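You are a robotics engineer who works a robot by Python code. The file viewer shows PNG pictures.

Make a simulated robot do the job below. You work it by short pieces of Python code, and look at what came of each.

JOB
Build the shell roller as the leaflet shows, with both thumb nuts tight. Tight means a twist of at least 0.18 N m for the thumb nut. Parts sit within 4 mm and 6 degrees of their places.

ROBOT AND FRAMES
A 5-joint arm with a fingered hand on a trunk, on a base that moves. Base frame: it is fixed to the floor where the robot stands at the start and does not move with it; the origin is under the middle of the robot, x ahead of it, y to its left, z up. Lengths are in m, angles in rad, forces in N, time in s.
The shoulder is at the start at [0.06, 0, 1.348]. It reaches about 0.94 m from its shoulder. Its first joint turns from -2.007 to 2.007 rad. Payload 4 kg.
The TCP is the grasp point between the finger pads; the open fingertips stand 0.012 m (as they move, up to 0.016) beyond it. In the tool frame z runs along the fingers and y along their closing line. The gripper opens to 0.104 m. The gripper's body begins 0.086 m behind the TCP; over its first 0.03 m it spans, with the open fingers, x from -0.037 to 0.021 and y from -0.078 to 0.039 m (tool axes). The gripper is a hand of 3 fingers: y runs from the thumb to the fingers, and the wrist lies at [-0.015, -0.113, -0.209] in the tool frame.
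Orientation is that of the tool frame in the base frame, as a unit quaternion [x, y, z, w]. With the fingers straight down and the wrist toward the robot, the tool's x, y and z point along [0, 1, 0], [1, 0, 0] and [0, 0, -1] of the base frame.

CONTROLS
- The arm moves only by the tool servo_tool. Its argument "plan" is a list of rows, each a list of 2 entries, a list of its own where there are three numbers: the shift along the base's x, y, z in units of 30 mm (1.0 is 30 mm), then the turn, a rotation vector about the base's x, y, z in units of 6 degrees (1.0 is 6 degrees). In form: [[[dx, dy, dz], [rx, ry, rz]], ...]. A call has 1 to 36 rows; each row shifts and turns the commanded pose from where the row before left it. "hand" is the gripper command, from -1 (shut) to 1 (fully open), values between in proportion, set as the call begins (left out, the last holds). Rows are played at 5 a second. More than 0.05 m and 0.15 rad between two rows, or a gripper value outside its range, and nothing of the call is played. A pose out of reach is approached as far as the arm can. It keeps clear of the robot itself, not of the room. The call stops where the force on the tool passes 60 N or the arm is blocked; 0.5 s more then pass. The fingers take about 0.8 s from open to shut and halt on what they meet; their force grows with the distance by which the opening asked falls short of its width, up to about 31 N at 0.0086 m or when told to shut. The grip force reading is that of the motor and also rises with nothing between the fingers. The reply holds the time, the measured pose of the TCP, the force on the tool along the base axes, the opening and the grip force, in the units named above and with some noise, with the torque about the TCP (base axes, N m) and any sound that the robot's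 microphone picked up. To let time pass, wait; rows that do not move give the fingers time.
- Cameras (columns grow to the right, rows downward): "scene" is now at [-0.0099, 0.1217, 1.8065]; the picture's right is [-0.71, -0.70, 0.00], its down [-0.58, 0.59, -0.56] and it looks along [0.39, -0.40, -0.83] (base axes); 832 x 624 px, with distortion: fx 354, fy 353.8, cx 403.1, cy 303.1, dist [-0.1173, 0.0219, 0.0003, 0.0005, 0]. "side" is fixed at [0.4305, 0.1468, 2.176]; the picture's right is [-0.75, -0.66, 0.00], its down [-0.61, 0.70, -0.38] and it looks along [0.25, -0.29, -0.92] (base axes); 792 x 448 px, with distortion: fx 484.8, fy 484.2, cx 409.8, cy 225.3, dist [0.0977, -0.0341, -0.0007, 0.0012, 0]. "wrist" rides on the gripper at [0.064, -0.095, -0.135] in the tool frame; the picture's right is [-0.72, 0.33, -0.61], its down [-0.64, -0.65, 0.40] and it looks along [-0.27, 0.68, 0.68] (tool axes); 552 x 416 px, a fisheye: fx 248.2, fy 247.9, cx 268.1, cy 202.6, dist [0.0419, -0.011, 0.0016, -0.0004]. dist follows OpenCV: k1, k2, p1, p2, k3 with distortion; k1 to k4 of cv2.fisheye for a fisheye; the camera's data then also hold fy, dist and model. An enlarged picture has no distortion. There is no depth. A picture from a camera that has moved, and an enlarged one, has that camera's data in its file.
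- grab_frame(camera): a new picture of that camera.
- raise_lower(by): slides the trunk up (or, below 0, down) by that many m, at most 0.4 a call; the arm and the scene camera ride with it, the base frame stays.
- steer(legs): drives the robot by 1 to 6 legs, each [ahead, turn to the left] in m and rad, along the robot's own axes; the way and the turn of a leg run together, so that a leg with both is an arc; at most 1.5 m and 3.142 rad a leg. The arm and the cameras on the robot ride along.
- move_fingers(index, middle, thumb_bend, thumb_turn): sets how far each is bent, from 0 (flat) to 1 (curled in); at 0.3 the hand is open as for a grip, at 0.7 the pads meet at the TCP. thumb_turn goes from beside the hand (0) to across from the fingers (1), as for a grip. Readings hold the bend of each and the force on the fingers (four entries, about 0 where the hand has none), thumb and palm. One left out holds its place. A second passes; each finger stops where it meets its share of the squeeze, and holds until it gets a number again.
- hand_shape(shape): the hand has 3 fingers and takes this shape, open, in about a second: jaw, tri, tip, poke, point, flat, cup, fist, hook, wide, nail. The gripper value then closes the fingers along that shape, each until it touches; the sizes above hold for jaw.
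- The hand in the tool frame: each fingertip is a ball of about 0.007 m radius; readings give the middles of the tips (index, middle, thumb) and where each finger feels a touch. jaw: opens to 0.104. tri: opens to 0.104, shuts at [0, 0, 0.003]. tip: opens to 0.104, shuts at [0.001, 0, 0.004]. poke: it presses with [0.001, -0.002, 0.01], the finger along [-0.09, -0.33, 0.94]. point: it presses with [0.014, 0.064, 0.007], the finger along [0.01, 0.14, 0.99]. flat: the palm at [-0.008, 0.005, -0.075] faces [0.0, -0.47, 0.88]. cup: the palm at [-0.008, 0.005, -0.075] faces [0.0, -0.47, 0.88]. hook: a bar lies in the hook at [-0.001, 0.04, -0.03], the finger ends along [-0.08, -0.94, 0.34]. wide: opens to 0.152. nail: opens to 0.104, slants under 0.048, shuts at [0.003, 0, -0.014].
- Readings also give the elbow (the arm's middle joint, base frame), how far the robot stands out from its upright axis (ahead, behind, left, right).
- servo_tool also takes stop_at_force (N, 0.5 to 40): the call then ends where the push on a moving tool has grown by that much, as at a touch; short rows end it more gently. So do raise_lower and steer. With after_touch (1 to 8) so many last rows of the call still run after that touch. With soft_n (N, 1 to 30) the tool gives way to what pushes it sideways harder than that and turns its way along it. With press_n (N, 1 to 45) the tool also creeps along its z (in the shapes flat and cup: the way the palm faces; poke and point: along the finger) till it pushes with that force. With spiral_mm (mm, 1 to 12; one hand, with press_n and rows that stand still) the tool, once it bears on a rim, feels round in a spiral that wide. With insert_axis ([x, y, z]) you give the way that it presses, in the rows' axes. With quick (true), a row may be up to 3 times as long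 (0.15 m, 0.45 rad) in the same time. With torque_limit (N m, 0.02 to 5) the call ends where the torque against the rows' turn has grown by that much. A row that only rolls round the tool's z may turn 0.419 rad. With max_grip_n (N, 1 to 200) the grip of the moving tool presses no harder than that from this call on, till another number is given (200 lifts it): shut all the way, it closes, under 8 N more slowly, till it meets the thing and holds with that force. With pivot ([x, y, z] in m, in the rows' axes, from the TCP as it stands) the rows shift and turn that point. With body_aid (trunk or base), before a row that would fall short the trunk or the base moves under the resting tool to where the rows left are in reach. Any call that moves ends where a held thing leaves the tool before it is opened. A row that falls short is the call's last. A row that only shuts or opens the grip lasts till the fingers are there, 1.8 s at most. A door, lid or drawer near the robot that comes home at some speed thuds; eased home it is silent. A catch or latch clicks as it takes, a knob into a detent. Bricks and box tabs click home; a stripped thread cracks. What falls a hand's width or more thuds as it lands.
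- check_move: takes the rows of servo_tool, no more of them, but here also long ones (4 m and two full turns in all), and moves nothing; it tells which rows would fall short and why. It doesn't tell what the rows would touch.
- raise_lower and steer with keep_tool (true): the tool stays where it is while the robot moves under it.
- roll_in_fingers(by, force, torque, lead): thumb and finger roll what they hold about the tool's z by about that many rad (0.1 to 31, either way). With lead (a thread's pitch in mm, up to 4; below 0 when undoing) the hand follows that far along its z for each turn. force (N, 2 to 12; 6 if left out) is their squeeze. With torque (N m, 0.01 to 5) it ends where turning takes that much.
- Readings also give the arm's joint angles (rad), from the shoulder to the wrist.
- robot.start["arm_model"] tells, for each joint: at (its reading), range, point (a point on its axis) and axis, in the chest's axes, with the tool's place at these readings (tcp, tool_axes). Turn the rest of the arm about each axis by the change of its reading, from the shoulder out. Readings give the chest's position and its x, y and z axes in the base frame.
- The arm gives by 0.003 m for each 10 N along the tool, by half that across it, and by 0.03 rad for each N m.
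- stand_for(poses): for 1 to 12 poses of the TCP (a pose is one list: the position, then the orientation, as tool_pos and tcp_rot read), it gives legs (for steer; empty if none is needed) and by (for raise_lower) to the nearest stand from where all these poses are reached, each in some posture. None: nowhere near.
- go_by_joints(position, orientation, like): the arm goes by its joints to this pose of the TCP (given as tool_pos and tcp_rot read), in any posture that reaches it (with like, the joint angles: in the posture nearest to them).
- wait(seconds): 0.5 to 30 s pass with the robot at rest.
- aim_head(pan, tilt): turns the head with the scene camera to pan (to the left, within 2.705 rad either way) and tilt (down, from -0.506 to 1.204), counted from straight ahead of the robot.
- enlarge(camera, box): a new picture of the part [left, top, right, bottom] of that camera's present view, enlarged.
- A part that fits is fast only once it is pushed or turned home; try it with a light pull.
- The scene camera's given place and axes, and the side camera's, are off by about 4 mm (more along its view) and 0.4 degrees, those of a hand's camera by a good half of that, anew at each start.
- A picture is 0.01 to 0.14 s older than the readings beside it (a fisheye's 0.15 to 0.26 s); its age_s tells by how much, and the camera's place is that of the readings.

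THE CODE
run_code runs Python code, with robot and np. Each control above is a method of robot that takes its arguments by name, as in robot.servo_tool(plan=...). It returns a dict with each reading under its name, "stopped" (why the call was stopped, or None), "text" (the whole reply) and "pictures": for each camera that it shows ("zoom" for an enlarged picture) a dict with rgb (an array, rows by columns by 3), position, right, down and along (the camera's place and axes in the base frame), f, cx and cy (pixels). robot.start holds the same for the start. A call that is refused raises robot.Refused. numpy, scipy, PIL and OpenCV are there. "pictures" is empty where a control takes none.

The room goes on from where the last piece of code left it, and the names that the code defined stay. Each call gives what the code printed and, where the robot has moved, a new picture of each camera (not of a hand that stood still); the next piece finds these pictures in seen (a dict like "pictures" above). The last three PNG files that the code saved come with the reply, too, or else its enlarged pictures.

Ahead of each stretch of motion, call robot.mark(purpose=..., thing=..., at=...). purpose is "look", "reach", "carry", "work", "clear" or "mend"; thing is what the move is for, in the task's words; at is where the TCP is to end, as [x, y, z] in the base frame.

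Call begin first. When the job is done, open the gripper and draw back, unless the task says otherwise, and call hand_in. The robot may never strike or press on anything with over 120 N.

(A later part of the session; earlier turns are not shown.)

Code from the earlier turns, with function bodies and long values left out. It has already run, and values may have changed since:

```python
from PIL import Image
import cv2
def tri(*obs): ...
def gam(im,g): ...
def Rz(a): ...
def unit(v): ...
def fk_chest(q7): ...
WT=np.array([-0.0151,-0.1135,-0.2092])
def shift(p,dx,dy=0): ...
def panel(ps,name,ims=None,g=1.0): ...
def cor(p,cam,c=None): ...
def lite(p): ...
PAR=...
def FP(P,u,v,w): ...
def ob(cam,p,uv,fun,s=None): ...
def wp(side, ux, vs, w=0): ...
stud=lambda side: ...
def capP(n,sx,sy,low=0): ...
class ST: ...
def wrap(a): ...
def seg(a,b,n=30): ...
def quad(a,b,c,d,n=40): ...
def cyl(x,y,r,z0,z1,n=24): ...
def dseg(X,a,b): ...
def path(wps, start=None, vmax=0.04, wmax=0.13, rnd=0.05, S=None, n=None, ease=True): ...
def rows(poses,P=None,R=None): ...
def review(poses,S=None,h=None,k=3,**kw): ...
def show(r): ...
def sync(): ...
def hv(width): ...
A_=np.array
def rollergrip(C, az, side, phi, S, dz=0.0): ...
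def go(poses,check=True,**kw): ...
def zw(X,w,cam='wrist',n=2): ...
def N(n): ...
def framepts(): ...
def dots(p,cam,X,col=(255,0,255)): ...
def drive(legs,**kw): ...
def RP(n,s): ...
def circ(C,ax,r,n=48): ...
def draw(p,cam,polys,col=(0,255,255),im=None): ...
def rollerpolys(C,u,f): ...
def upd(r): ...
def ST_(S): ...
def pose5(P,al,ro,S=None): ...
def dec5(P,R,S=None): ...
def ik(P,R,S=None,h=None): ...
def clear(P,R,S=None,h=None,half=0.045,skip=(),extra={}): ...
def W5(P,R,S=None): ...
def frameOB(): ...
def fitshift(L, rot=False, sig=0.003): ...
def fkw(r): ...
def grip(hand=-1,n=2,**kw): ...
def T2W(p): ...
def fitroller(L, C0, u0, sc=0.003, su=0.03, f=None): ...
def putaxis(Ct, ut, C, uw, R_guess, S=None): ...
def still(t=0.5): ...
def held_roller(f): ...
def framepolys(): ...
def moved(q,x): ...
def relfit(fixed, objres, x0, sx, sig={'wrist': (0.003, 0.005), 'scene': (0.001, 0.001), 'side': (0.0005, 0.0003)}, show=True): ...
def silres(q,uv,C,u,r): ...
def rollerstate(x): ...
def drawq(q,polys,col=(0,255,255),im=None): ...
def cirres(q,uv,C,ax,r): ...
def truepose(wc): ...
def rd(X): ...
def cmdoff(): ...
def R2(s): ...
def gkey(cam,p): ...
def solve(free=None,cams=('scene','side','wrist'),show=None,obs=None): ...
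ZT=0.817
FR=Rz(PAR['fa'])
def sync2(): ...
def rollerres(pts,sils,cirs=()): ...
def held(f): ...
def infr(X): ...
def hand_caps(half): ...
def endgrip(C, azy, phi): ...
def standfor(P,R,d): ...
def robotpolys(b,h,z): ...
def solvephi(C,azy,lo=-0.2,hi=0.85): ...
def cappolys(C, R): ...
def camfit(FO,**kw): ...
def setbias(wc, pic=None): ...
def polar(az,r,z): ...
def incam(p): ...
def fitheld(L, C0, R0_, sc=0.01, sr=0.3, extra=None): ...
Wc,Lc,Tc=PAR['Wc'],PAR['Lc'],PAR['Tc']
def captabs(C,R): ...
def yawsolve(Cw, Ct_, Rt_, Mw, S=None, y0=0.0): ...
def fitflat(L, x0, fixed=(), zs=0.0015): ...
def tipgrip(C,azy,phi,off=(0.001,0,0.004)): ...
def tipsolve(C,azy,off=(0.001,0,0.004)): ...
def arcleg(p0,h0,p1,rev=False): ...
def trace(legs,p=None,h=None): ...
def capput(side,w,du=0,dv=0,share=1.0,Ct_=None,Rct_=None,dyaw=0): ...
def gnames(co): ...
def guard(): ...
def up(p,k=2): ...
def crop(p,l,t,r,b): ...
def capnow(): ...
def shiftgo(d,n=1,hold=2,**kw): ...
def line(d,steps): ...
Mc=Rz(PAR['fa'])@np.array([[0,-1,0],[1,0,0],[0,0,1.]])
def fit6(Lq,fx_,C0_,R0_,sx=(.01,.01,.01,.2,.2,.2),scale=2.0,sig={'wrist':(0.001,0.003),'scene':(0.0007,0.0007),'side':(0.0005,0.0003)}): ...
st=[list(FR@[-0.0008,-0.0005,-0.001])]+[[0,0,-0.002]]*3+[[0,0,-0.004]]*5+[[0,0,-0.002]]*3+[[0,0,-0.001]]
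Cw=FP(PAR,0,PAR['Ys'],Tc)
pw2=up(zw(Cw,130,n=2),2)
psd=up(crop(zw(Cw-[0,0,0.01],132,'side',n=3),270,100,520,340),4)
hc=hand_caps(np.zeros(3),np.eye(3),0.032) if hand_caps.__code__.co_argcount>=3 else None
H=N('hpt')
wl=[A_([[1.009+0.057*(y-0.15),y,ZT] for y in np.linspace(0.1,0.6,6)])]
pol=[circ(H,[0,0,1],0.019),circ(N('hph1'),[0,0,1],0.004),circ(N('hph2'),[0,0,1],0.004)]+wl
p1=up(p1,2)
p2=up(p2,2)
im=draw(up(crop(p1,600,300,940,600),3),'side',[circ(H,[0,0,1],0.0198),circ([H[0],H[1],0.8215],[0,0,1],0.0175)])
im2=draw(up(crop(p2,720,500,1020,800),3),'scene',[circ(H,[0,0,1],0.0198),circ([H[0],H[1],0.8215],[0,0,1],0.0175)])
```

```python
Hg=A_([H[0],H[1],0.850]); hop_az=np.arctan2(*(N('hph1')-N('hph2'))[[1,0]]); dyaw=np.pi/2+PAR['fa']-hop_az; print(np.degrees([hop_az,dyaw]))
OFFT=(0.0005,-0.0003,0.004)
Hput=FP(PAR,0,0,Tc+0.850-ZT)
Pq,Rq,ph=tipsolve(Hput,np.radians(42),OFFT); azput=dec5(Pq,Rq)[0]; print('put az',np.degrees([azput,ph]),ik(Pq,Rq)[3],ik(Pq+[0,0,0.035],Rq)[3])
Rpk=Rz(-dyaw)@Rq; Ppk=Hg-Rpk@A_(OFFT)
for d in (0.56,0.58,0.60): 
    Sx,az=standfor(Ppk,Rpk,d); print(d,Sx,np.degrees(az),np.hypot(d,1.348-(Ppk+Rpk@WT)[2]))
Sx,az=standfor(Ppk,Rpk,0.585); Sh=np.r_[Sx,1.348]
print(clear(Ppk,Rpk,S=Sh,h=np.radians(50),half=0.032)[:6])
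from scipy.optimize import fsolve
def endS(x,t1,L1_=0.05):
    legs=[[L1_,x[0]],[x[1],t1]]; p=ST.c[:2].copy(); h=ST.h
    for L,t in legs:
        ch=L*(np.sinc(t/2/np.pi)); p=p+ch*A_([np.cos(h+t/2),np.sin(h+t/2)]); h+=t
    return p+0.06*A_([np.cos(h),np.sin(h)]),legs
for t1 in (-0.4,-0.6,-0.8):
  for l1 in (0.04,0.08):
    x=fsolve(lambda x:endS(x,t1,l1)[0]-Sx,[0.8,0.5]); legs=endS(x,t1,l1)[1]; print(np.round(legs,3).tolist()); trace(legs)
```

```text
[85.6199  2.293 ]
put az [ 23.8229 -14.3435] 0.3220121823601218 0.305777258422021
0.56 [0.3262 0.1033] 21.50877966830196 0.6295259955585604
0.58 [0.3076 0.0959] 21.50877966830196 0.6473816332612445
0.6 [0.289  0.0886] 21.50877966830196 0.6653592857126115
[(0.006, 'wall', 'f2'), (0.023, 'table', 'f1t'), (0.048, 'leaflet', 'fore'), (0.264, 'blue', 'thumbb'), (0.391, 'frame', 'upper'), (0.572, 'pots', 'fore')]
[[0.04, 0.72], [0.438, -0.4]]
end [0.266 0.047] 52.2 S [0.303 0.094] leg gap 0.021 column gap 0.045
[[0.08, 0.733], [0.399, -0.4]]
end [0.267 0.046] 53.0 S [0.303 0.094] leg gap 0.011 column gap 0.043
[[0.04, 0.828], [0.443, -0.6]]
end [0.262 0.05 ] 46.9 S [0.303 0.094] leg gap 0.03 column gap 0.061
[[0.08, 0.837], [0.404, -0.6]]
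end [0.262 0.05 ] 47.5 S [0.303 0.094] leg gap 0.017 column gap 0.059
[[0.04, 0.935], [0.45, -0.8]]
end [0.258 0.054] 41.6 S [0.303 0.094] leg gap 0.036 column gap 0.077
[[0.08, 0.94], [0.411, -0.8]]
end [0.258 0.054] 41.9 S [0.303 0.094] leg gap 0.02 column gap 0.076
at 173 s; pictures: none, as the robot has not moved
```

```python
Pq,Rq,ph=tipsolve(Hput,np.radians(47),OFFT); azput=dec5(Pq,Rq)[0]; h5=W5(Pq,Rq)[1:]; print('put az',np.degrees([azput,ph]),h5)
Rpk=Rz(-dyaw)@Rq; Ppk=Hg-Rpk@A_(OFFT); Sx,az=standfor(Ppk,Rpk,0.585); print(Sx,np.degrees(az))
x=fsolve(lambda x:endS(x,-0.7,0.04)[0]-Sx,[0.8,0.5]); legsH=[[float(a) for a in l] for l in endS(x,-0.7,0.04)[1]]; tr=trace(legsH); hH=tr[-1,2]
print(clear(Ppk,Rpk,S=np.r_[Sx,1.348],h=hH,half=0.032)[:4])
sync2(); a5=W5(ST.cP,ST.cR)[1:]
azt=np.degrees(az-hH+ST.h)+1.5
wps=[(ST.cP+[0,0,0.06],)+a5,(polar(azt,0.49,1.18),)+h5]
ps=path(wps,vmax=0.04); review(ps); t=robot.check_move(plan=rows(ps))['text']; print(t)
if 'every row' in t:
    robot.mark(purpose='clear',thing='second bearing cap',at=ps[-1][0].tolist())
    r=grip(0.95,2); r=go(ps)
    Cw=FP(PAR,0,PAR['Ys'],Tc); pol=framepolys()+cappolys(Cw,Mc)+cappolys(FP(PAR,0,-PAR['Ys'],Tc),Mc)
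    psd=up(crop(zw(FP(PAR,0,0,0),132,'side',n=2),220,50,570,400),3); psc=up(crop(zw(FP(PAR,0,0,0),139,'scene',n=2),230,130,600,480),3)
    panel([psd,psc],'b.png',[draw(psd,'side',pol),draw(psc,'scene',pol)])
```

```text
put az [ 24.4153 -18.2856] (np.float64(2.4313655478805476), np.float64(-0.5016640669157029))
[0.2993 0.0892] 22.10224176084334
end [0.256 0.047] 44.4 S [0.299 0.089] leg gap 0.034 column gap 0.072
[(0.01, 'wall', 'f2'), (0.022, 'table', 'f1t'), (0.042, 'leaflet', 'fore'), (0.262, 'blue', 'thumbb')]
12 rows; clear [(0.004, 'frame', 'f2t', 0), (0.102, 'leaflet', 'f1t', 0), (0.116, 'table', 'f2t', 0)]
 q min [ 0.13  0.31  2.25 -0.95 -0.5   0.32] max [ 0.36  1.03  2.41 -0.13  0.65  0.37]
every row is in reach
fingertips at the last pose, as now bent (base frame): [[0.615, -0.206, 1.176], [0.57, -0.225, 1.238], [0.544, -0.257, 1.178]]
t 175.5 stop None P [ 0.4647 -0.1205  0.9384] dP mm [-1.1  0.4  1. ] dR deg [0. 0. 0.] F [0.6, 0.5, -1.2] T [-0.03, -0.03, 0.02] w 0.099 gf 0.0 ff [0.0, 0.0, 0.1, 0.1, 0.0, 0.1]
{'mean force': [-0.16, 0.21, -0.17], "joints allow a turn about the tool's z of": [0.0, 0.0]}
tips [[0.0008, 0.0582, 0.0032], [-0.0086, -0.0024, -0.0469], [0.0, -0.058, 0.0015]] bend [0.31, 0.93, 0.33, 0.97]
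t 178.5 stop None P [ 0.5766 -0.2302  1.1788] dP mm [-1.3  0.6 -1.2] dR deg [-0.01  0.47 -0.13] F [-0.5, -0.1, -0.2] T [0.0, 0.0, -0.01] w 0.0988 gf 0.0 ff [0.0, 0.0, 0.0, 0.1, 0.1, 0.1]
{"joints allow a turn about the tool's z of": [0.0, 0.0]}
at 179 s; pictures: scene, wrist, side
```

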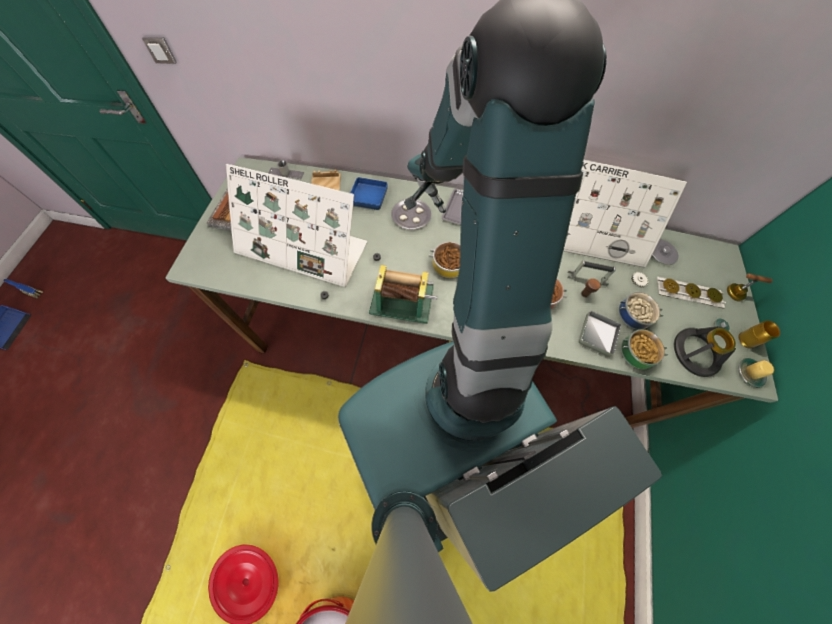

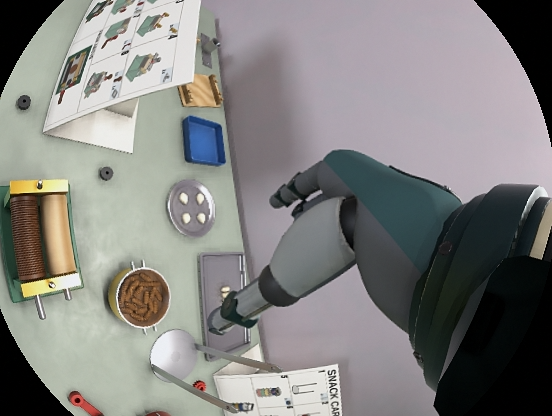

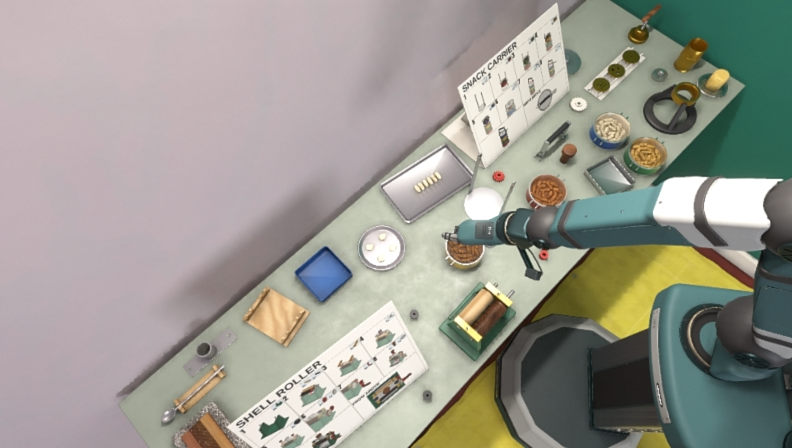

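```python
im=np.hstack([draw(psd,'side',pol),draw(psc,'scene',pol)]); Image.fromarray(im).save('a.png'); print(im.shape)
```

```text
(1050, 2160, 3)
at 179 s; pictures: none, as the robot has not moved
```

```python
def save(im,name):
    if max(im.shape[:2])>2000: k=2000/max(im.shape[:2]); im=cv2.resize(im,None,fx=k,fy=k,interpolation=cv2.INTER_AREA); print('scaled',k)
    Image.fromarray(im).save(name)
save(im,'a.png')
```

```text
scaled 0.9259259259259259
at 179 s; pictures: a.png
```

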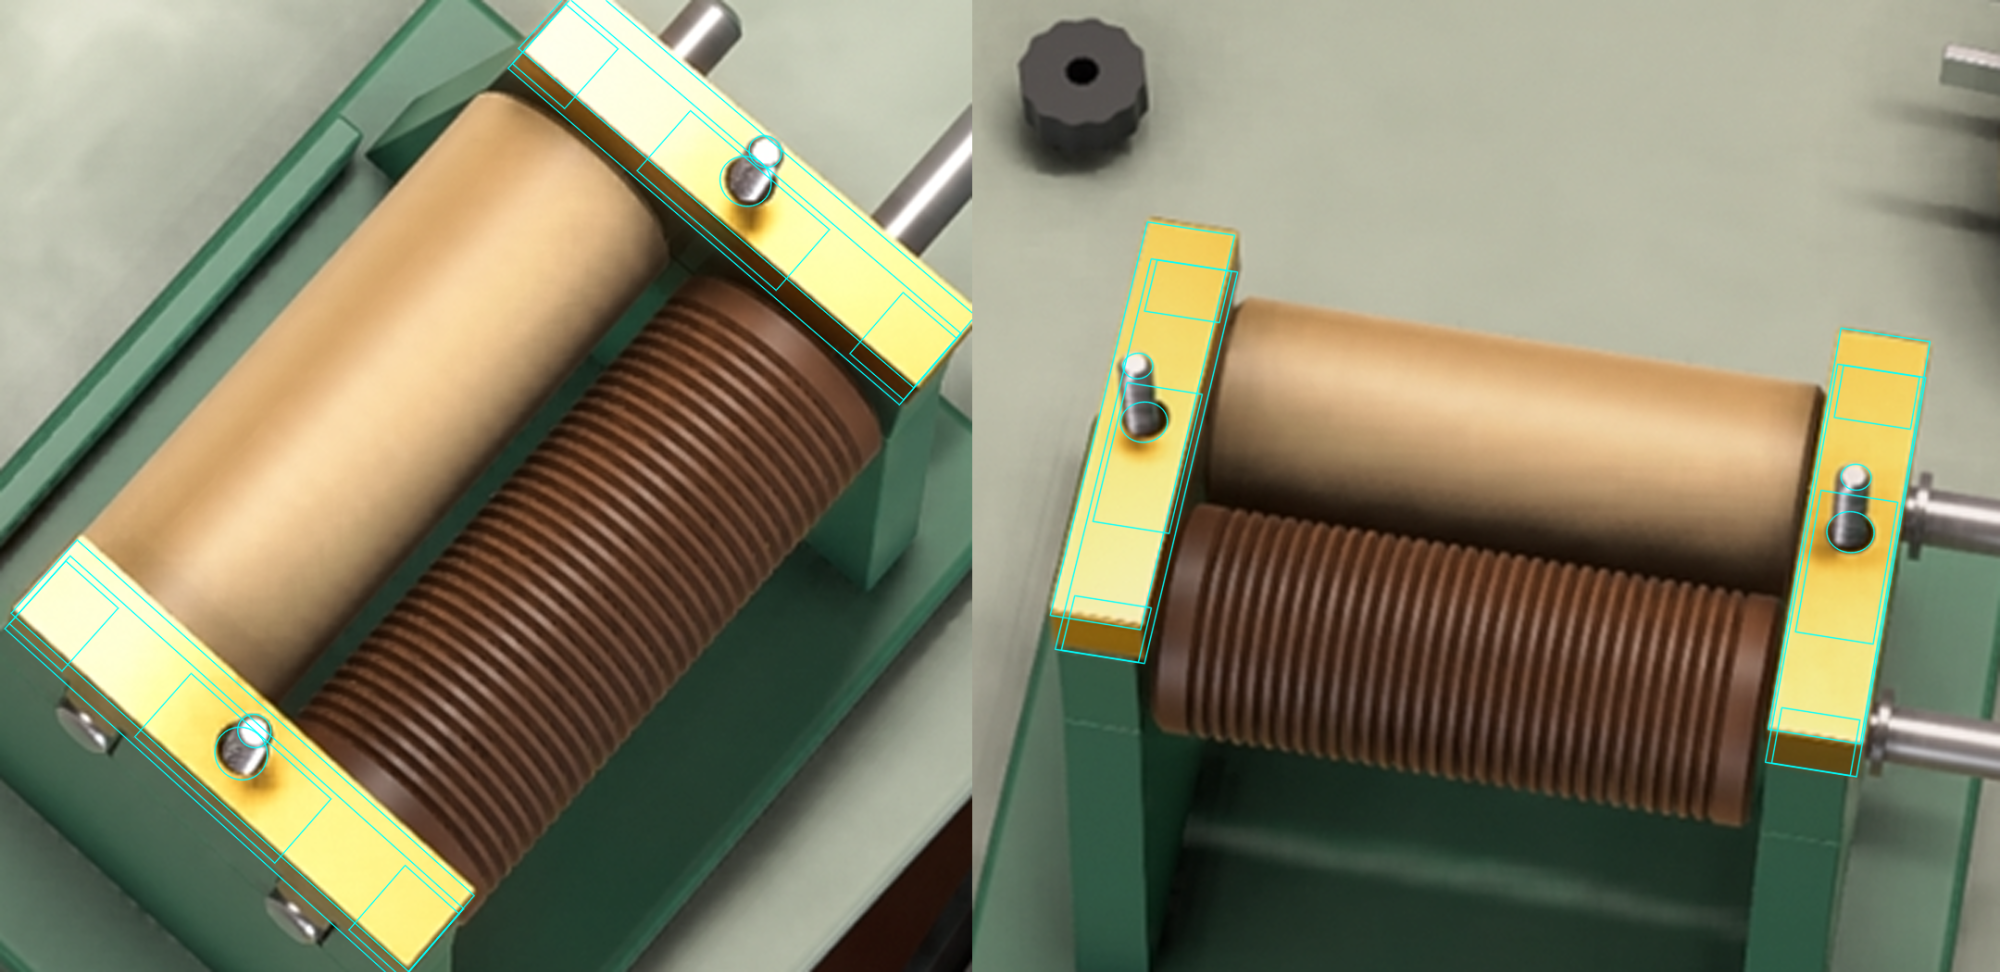

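```python
B_home=(ST.c[:2].copy(),ST.h,ST.S.copy())
robot.mark(purpose='reach',thing='hopper plate',at=Ppk.tolist())
r=drive(legsH); print(r['chest axes'])
Ppk=Hg-pose5(Hg,*h5)@A_(OFFT); Rpk=pose5(Ppk,*h5); Ppk=Hg-Rpk@A_(OFFT); print(Ppk,Rpk,np.degrees(dec5(Ppk,Rpk)[0]),ik(Ppk,Rpk)[3]); print(clear(Ppk,Rpk,half=0.032)[:5])
```

```text
t 185.1 stop stopped in leg 1: the robot was blocked (the scanner: something stands in the base's way); the commanded pose is now the measured one P [0.3623 0.1099 1.1816] dP mm [0. 0. 0.] dR deg [0. 0. 0.] F [0.0, 0.4, -1.0] T [0.0, 0.0, -0.01] w 0.0988 gf 0.0 ff [0.0, 0.1, 0.0, 0.1, 0.0, 0.0]
{'stops so far': 1, 'stopped in leg 1': "the robot was blocked (the scanner: something stands in the base's way); the commanded pose is now the measured one"}
base [ 0.0701 -0.3471  1.329 ] chest [ 0.0688 -0.3488  1.3489] head 75.90 deg S [ 0.0834 -0.2906  1.347 ] q [ 0.356  0.311  0.     2.25   0.    -0.124 -0.499]
[[0.2436, 0.9699, 0.0], [-0.9699, 0.2436, -0.0001], [-0.0001, 0.0, 1.0]]
[0.9578 0.3526 0.854 ] [[-0.8149  0.5133  0.2693]
 [ 0.4875  0.8582 -0.1607]
 [-0.3136  0.0003 -0.9495]] 36.53330457332495 1.0036622467721008
[(-0.014, 'leaflet', 'fore'), (0.022, 'table', 'f1t'), (0.023, 'wall', 'f2'), (0.219, 'frame', 'fore'), (0.242, 'blue', 'fore')]
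at 185 s; pictures: scene, wrist, side
```

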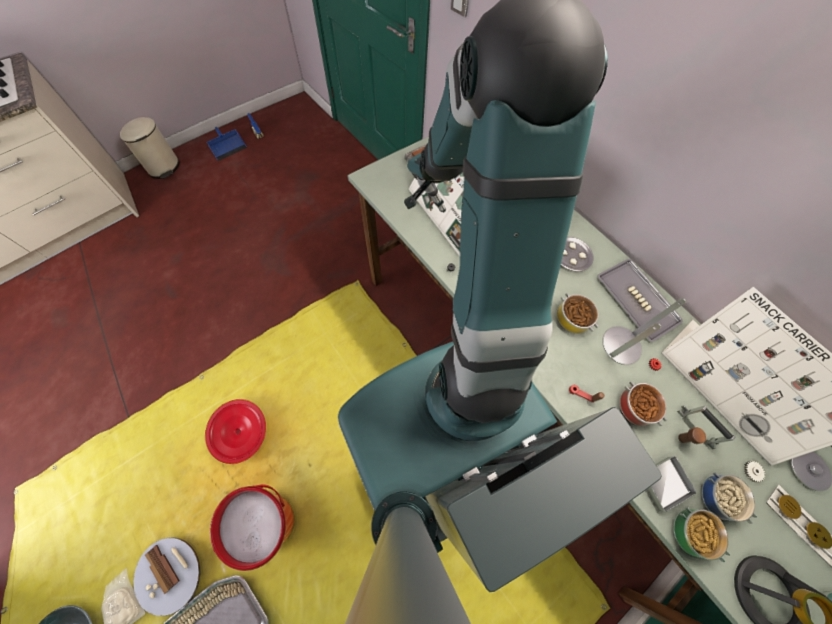

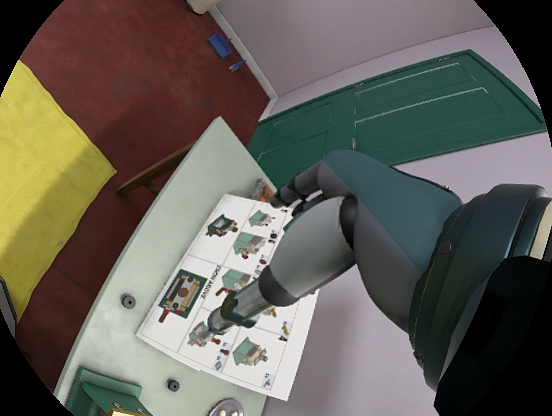

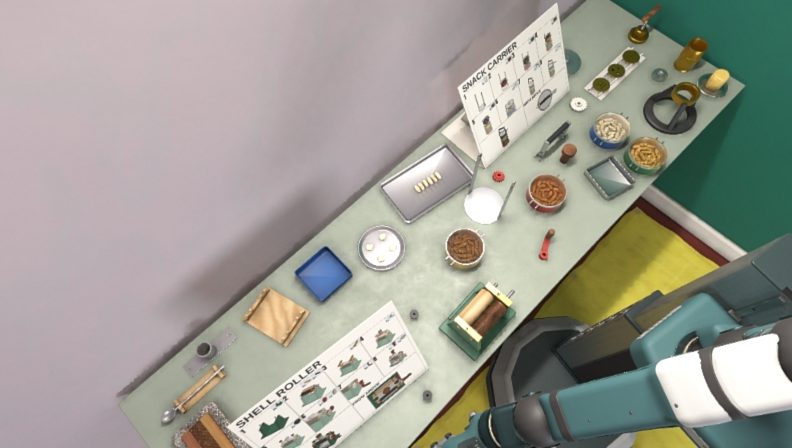

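```python
print(r['text'][:1500])
p=zw(A_([0.2,-0.35,0.3]),330,'side',n=2); p=up(p,2)
pol=[circ([ST.b[0],ST.b[1],z],[0,0,1],rr) for z in (0.3,) for rr in (0.286,0.327)]+[A_([[0.395,-0.357,0],[0.395,-0.357,0.8]]),A_([[0.392,-0.395,0],[0.392,-0.395,0.8]])]
save(gam(draw(p,'side',pol),0.7),'a.png')
pz=up(zw(A_([0.35,-0.35,0.3]),260,'scene',n=2),2); save(gam(draw(pz,'scene',pol),0.7),'b.png')
```

```text
t: 185.1
tool_pos: [0.3623, 0.1099, 1.1816]
tcp_rot: [0.103, 0.982, -0.019, 0.156]
wrist_force: [0.0, 0.4, -1.0]
torque: [0.0, 0.0, -0.01]
gripper_width: 0.0988
gripper_force: 0.0
shape: tip
bend: [0.31, 0.93, 0.33, 0.97]
finger forces: [0.0, 0.1, 0.0, 0.1, 0.0, 0.0]
fingertips: [[0.0008, 0.0582, 0.0032], [-0.0086, -0.0024, -0.0469], [0.0, -0.058, 0.0015]]
joint angles: [0.356, 0.311, 0.0, 2.25, 0.0, -0.124, -0.499]
elbow: [0.165, -0.1728, 1.6612]
trunk travel left (down, up): [-0.861, 0.129]
robot x, y, heading: [0.0701, -0.3471, 1.329]
stands out: [0.583, 0.286, 0.326, 0.326]
chest position: [0.0688, -0.3488, 1.3489]
chest axes: [[0.2436, 0.9699, 0.0], [-0.9699, 0.2436, -0.0001], [-0.0001, 0.0, 1.0]]
head pan, tilt: [-0.45, 1.1]
stops so far: 1
stopped in leg 1: the robot was blocked (the scanner: something stands in the base's way); the commanded pose is now the measured one
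at 185 s; pictures: a.png, b.png
```

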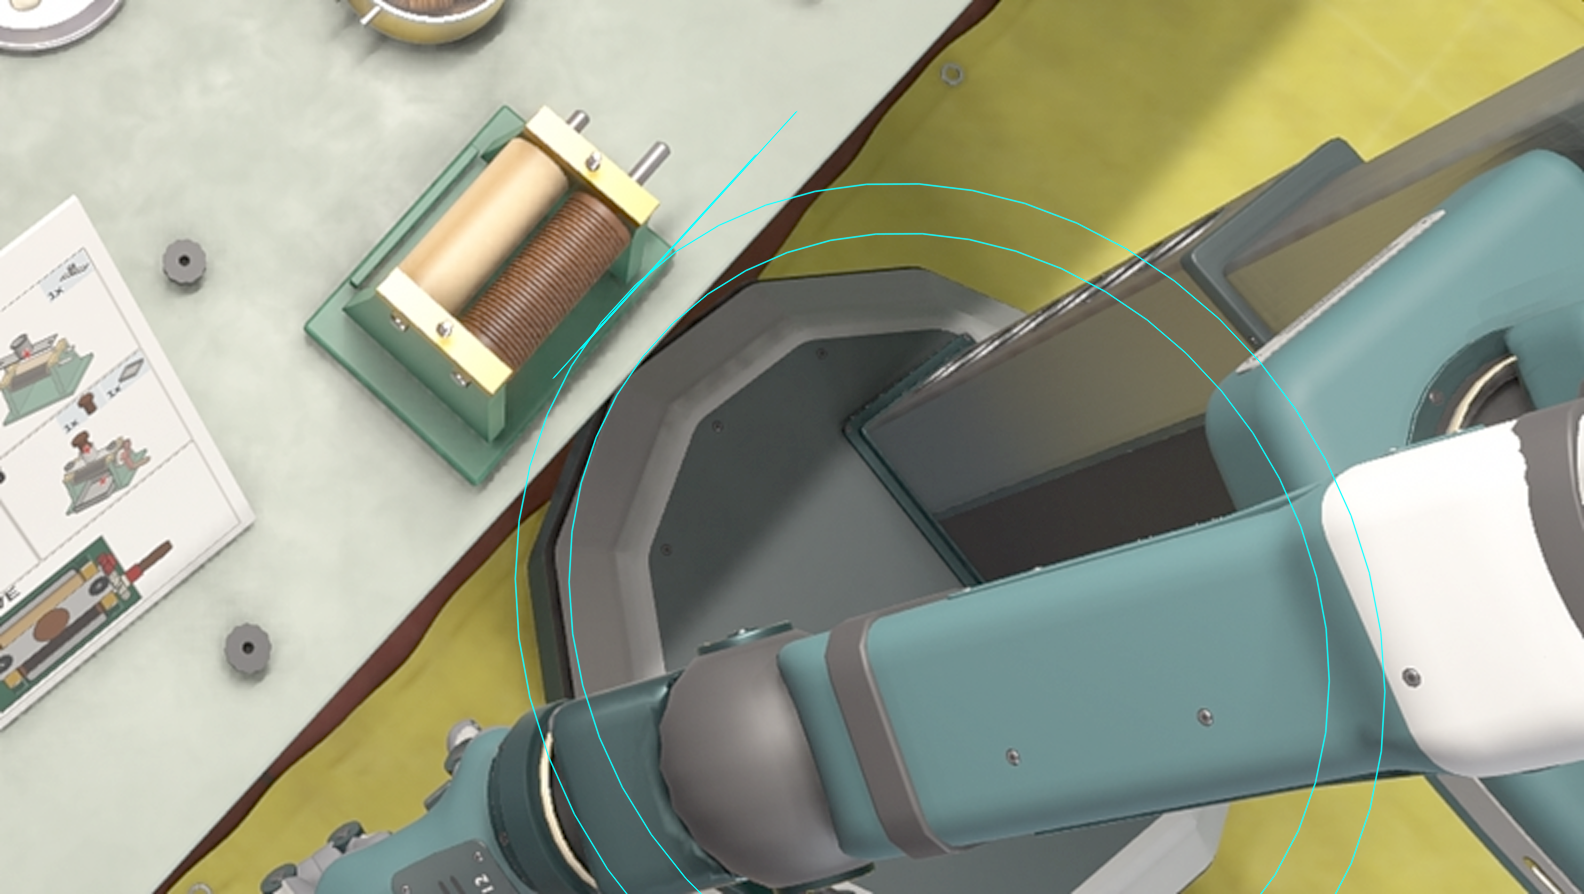

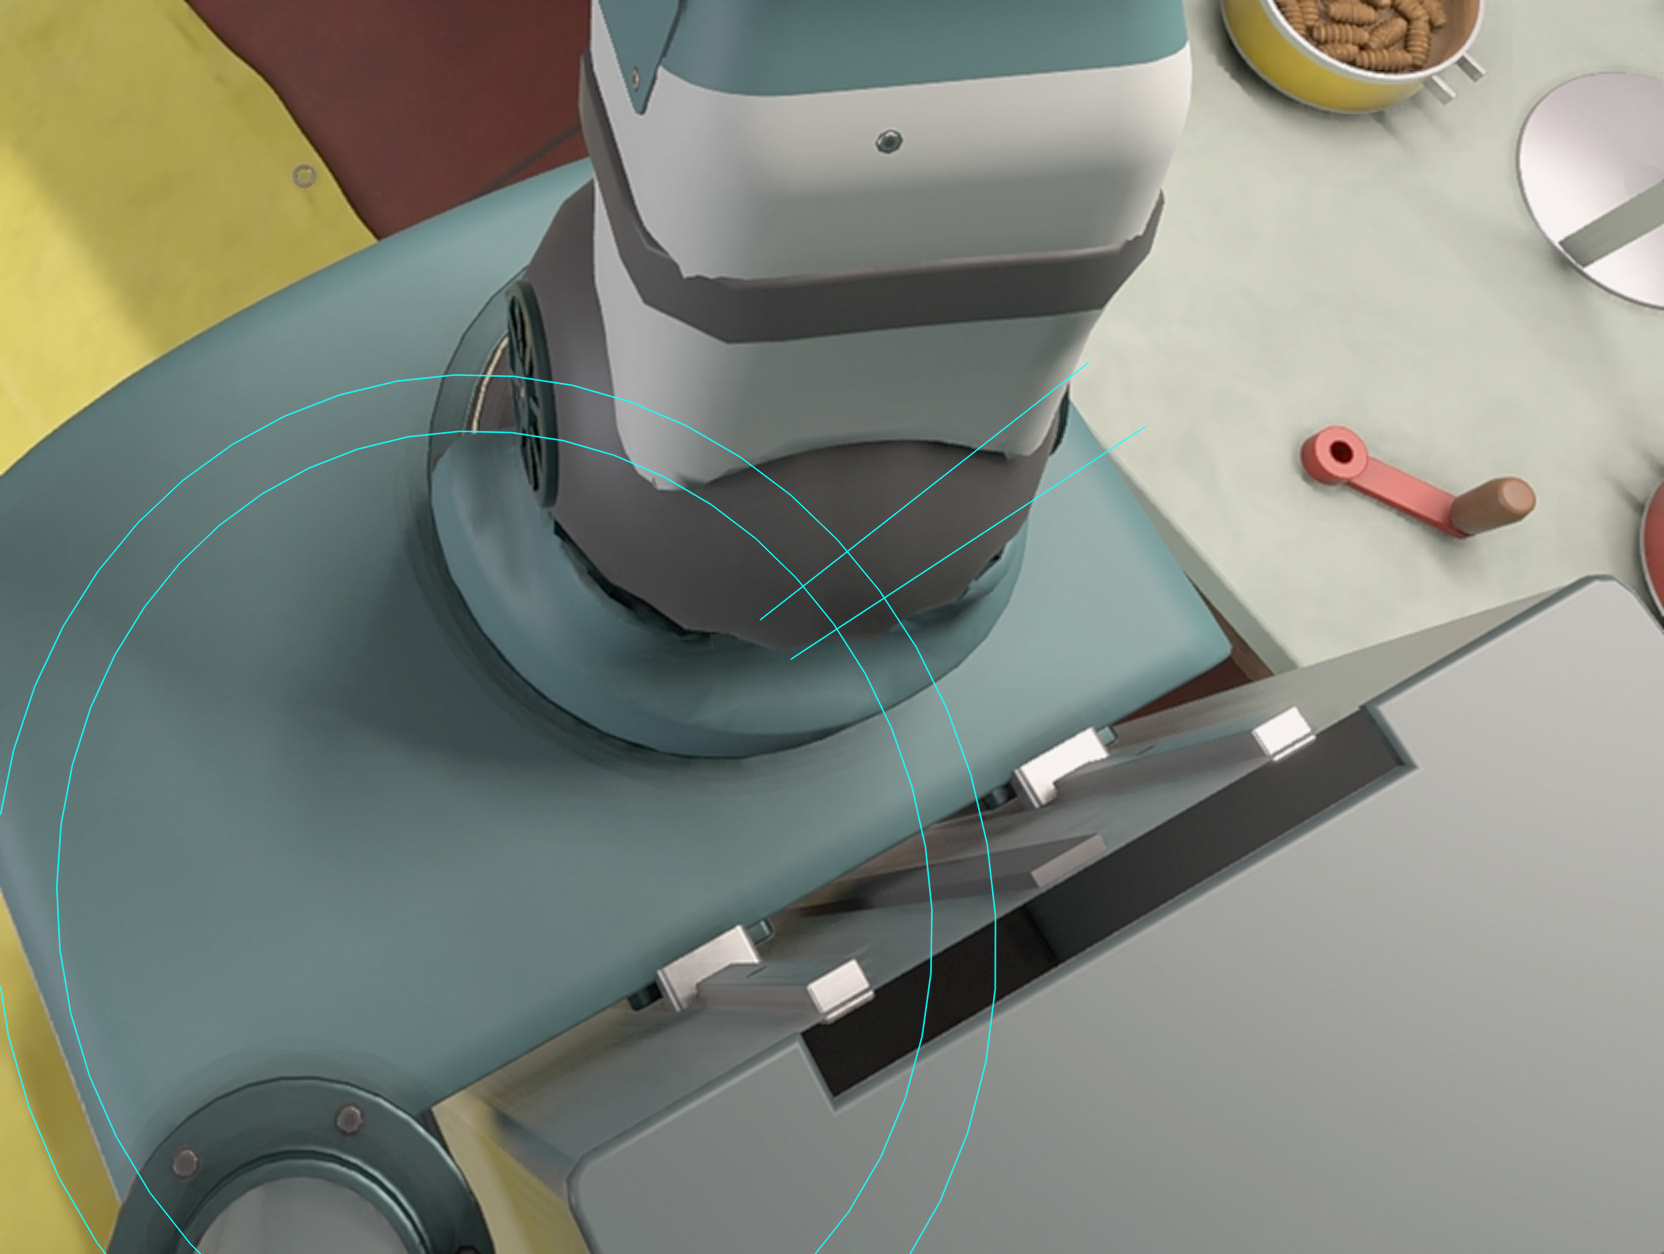

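```python
def fwd(legs,p=None,h=None,n=1):
    p=np.array(ST.c[:2] if p is None else p,float); h=ST.h if h is None else h; out=[]
    for L,t in legs:
        for i in range(n):
            ch=L/n*np.sinc(t/n/2/np.pi); p=p+ch*A_([np.cos(h+t/n/2),np.sin(h+t/n/2)]); h+=t/n; out.append(np.r_[p,h])
    return np.array(out)
def wheelgap(legs,p=None,h=None):
    o=fwd(legs,p,h,20); g=[]
    for x,y,h_ in o:
        m=[]
        for l in A_([[0.395,-0.357],[0.392,-0.395],[0.455,0.575],[0.335,-1.32]]):
            a,b=np.abs(Rz(h_)[:2,:2].T@(l-[x,y])); m.append(min(np.hypot(max(a-0.1,0),max(b-0.326,0))+min(0,max(a-0.1,b-0.326)),np.hypot(a,b)-0.30))
        g.append(min(m))
    return np.round(np.array(g).reshape(len(legs),20).min(1),3),np.round(np.array(g).reshape(len(legs),20)[:,-1],3)
def Sof(o): return o[:2]+0.06*A_([np.cos(o[2]),np.sin(o[2])])
pre=[[-0.2,0.33],[0.26,0.0]]
x=fsolve(lambda x:Sof(fwd(pre+[list(x)])[-1])-Sx,[0.45,-1.2]); legsH=pre+[[float(x[0]),float(x[1])]]; print(legsH,wheelgap(legsH)); trace(legsH)
robot.mark(purpose='mend',thing='hopper plate',at=Ppk.tolist())
r=drive(legsH[:1])
if not r['stopped']:
    x=fsolve(lambda x:Sof(fwd([pre[1],list(x)])[-1])-Sx,[0.45,-1.2]); l2=[pre[1],[float(x[0]),float(x[1])]]; print(l2,wheelgap(l2))
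    if wheelgap(l2)[0].min()>0.018:
        robot.mark(purpose='reach',thing='hopper plate',at=Ppk.tolist()); r=drive(l2); print(r['chest axes'])
        Rpk=pose5(Hg,*h5); Ppk=Hg-Rpk@A_(OFFT); Rpk=pose5(Ppk,*h5); print(Ppk,Rpk,np.degrees(dec5(Ppk,Rpk)[0]),ik(Ppk,Rpk)[3]); print(clear(Ppk,Rpk,half=0.032)[:5])
```

```text
[[-0.2, 0.33], [0.26, 0.0], [0.44136281566730273, -1.2523359667212859]] (array([-0.006,  0.025,  0.037]), array([0.034, 0.031, 0.122]))
end [0.244 0.066] 23.1 S [0.299 0.089] leg gap 0.037 column gap 0.136
t 187.3 stop None P [ 0.1824 -0.0167  1.1824] dP mm [0. 0. 0.] dR deg [0. 0. 0.] F [-0.3, 0.6, -0.4] T [0.01, -0.03, -0.02] w 0.0988 gf 0.1 ff [0.0, 0.1, 0.0, 0.1, 0.1, 0.0]
{'stops so far': 1}
base [ 0.0519 -0.5469  1.658 ] chest [ 0.0522 -0.5478  1.3507] head 94.88 deg S [ 0.0471 -0.488   1.3488] q [ 0.356  0.311  0.     2.25   0.    -0.124 -0.499]
[[0.26, 0.0], [0.4426227229422111, -1.2561507865565602]] (array([0.026, 0.038]), array([0.032, 0.122]))
t 192.8 stop None P [0.7765 0.1092 1.1814] dP mm [0. 0. 0.] dR deg [0. 0. 0.] F [-0.4, -0.1, -0.4] T [0.0, 0.02, -0.04] w 0.0988 gf 0.1 ff [0.0, 0.0, 0.1, 0.0, 0.0, 0.0]
{'stops so far': 1, 'cut short': 'leg 2'}
base [0.2341 0.057  0.421 ] chest [0.2351 0.0573 1.3495] head 24.06 deg S [0.2899 0.0818 1.3476] q [ 0.356  0.311  0.     2.251  0.    -0.126 -0.501]
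[[0.9131, 0.4077, -0.0001], [-0.4077, 0.9131, 0.0002], [0.0002, -0.0002, 1.0]]
[0.958  0.3527 0.854 ] [[-0.6708  0.7078  0.2215]
 [ 0.6722  0.7064 -0.2216]
 [-0.3133  0.0002 -0.9497]] 22.356709585905293 0.6633359262928928
[(0.01, 'wall', 'f2'), (0.022, 'table', 'f1t'), (0.036, 'leaflet', 'fore'), (0.262, 'blue', 'thumbb'), (0.382, 'frame', 'upper')]
at 193 s; pictures: scene, wrist, side
```

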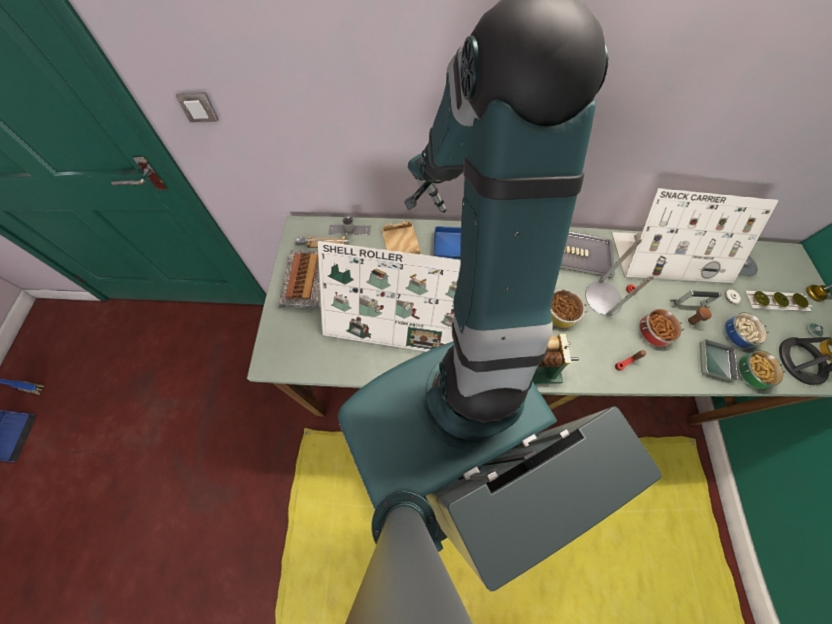

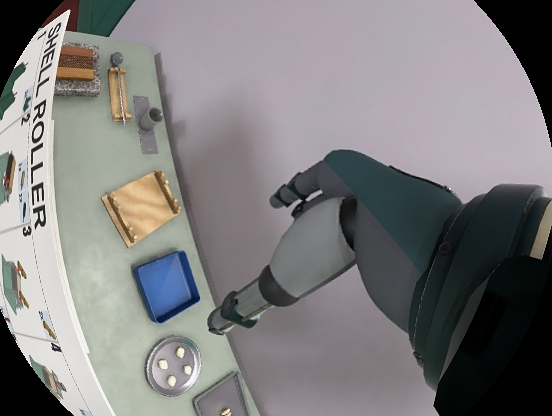

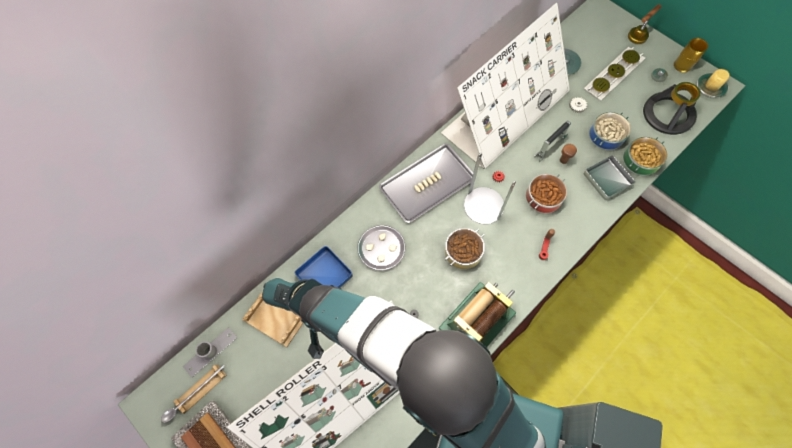

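```python
sync2()
wps=[(Ppk+[-0.025,-0.02,0.14],)+h5,(Ppk+[0,0,0.042],)+h5]
ps=path(wps,vmax=0.04,rnd=0.07); review(ps); print(hv(0.056))
r=go(ps+[ps[-1]]*2,hand=hv(0.056)); still(); print(ST.r['fingertips'],ST.r['elbow'],ST.r['chest axes'])
tips=np.array(ST.r['fingertips'])@ST.R.T+ST.P
def hoppolys(C,R):
    # C: middle of the plate's top; R columns: across, along, up
    pl=np.array([[0.02,0.0715,0],[-0.02,0.0715,0],[-0.02,-0.0715,0],[0.02,-0.0715,0],[0.02,0.0715,0]])
    return [pl@R.T+C,circ(C+R@[0,0.061,0],R[:,2],0.0042),circ(C-R@[0,0.061,0],R[:,2],0.0042),circ(C,R[:,2],0.017),circ(C+R[:,2]*0.047,R[:,2],0.02),circ(C+R[:,2]*0.047,R[:,2],0.017)]
Hc_=A_([H[0],H[1],0.8213]); Hr_=Rz(hop_az-np.pi/2); pol=hoppolys(Hc_,Hr_)+wl
pw2=up(zw(Hc_+[0,0,0.03],200,n=2),2); save(draw(pw2,'wrist',pol),'a.png')
psd=up(zw(Hc_+[0,0,0.03],132,'side',n=2),2); dirs=unit(tips[0]-psd['position']); save(draw(psd,'side',pol+[circ(t,dirs,0.007) for t in tips[[0,2]]]),'b.png')
psc=up(zw(Hc_+[0,0,0.03],139,'scene',n=2),1); dirs=unit(tips[0]-psc['position']); save(draw(psc,'scene',pol+[circ(t,dirs,0.007) for t in tips[[0,2]]]),'c.png')
```

```text
14 rows; clear [(0.011, 'wall', 'f2', 13), (0.048, 'leaflet', 'cam', 8), (0.064, 'table', 'f1t', 13)]
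 q min [ 0.03  0.33  0.99 -0.19 -0.5   0.37] max [ 0.34  1.46  2.23 -0.02 -0.5   0.65]
0.0769230769230771
t 196.9 stop None P [0.9578 0.355  0.8976] dP mm [-0.2  2.3  1.6] dR deg [0.5  0.52 0.34] F [-0.7, -0.9, 0.0] T [0.02, -0.03, -0.05] w 0.0561 gf 0.0 ff [0.1, 0.0, 0.0, 0.1, 0.0, 0.2]
{'mean force': [-0.24, 0.02, -0.14], "joints allow a turn about the tool's z of": [0.0, 0.0], 'stops so far': 1}
[[-0.0003, 0.0351, 0.0038], [-0.0089, -0.0033, -0.0472], [0.0, -0.0362, 0.0033]] [0.6028, 0.2167, 1.3561] [[0.9131, 0.4077, -0.0049], [-0.4076, 0.9131, 0.0076], [0.0076, -0.0049, 1.0]]
at 197 s; pictures: scene, wrist, side, a.png, b.png, c.png
```

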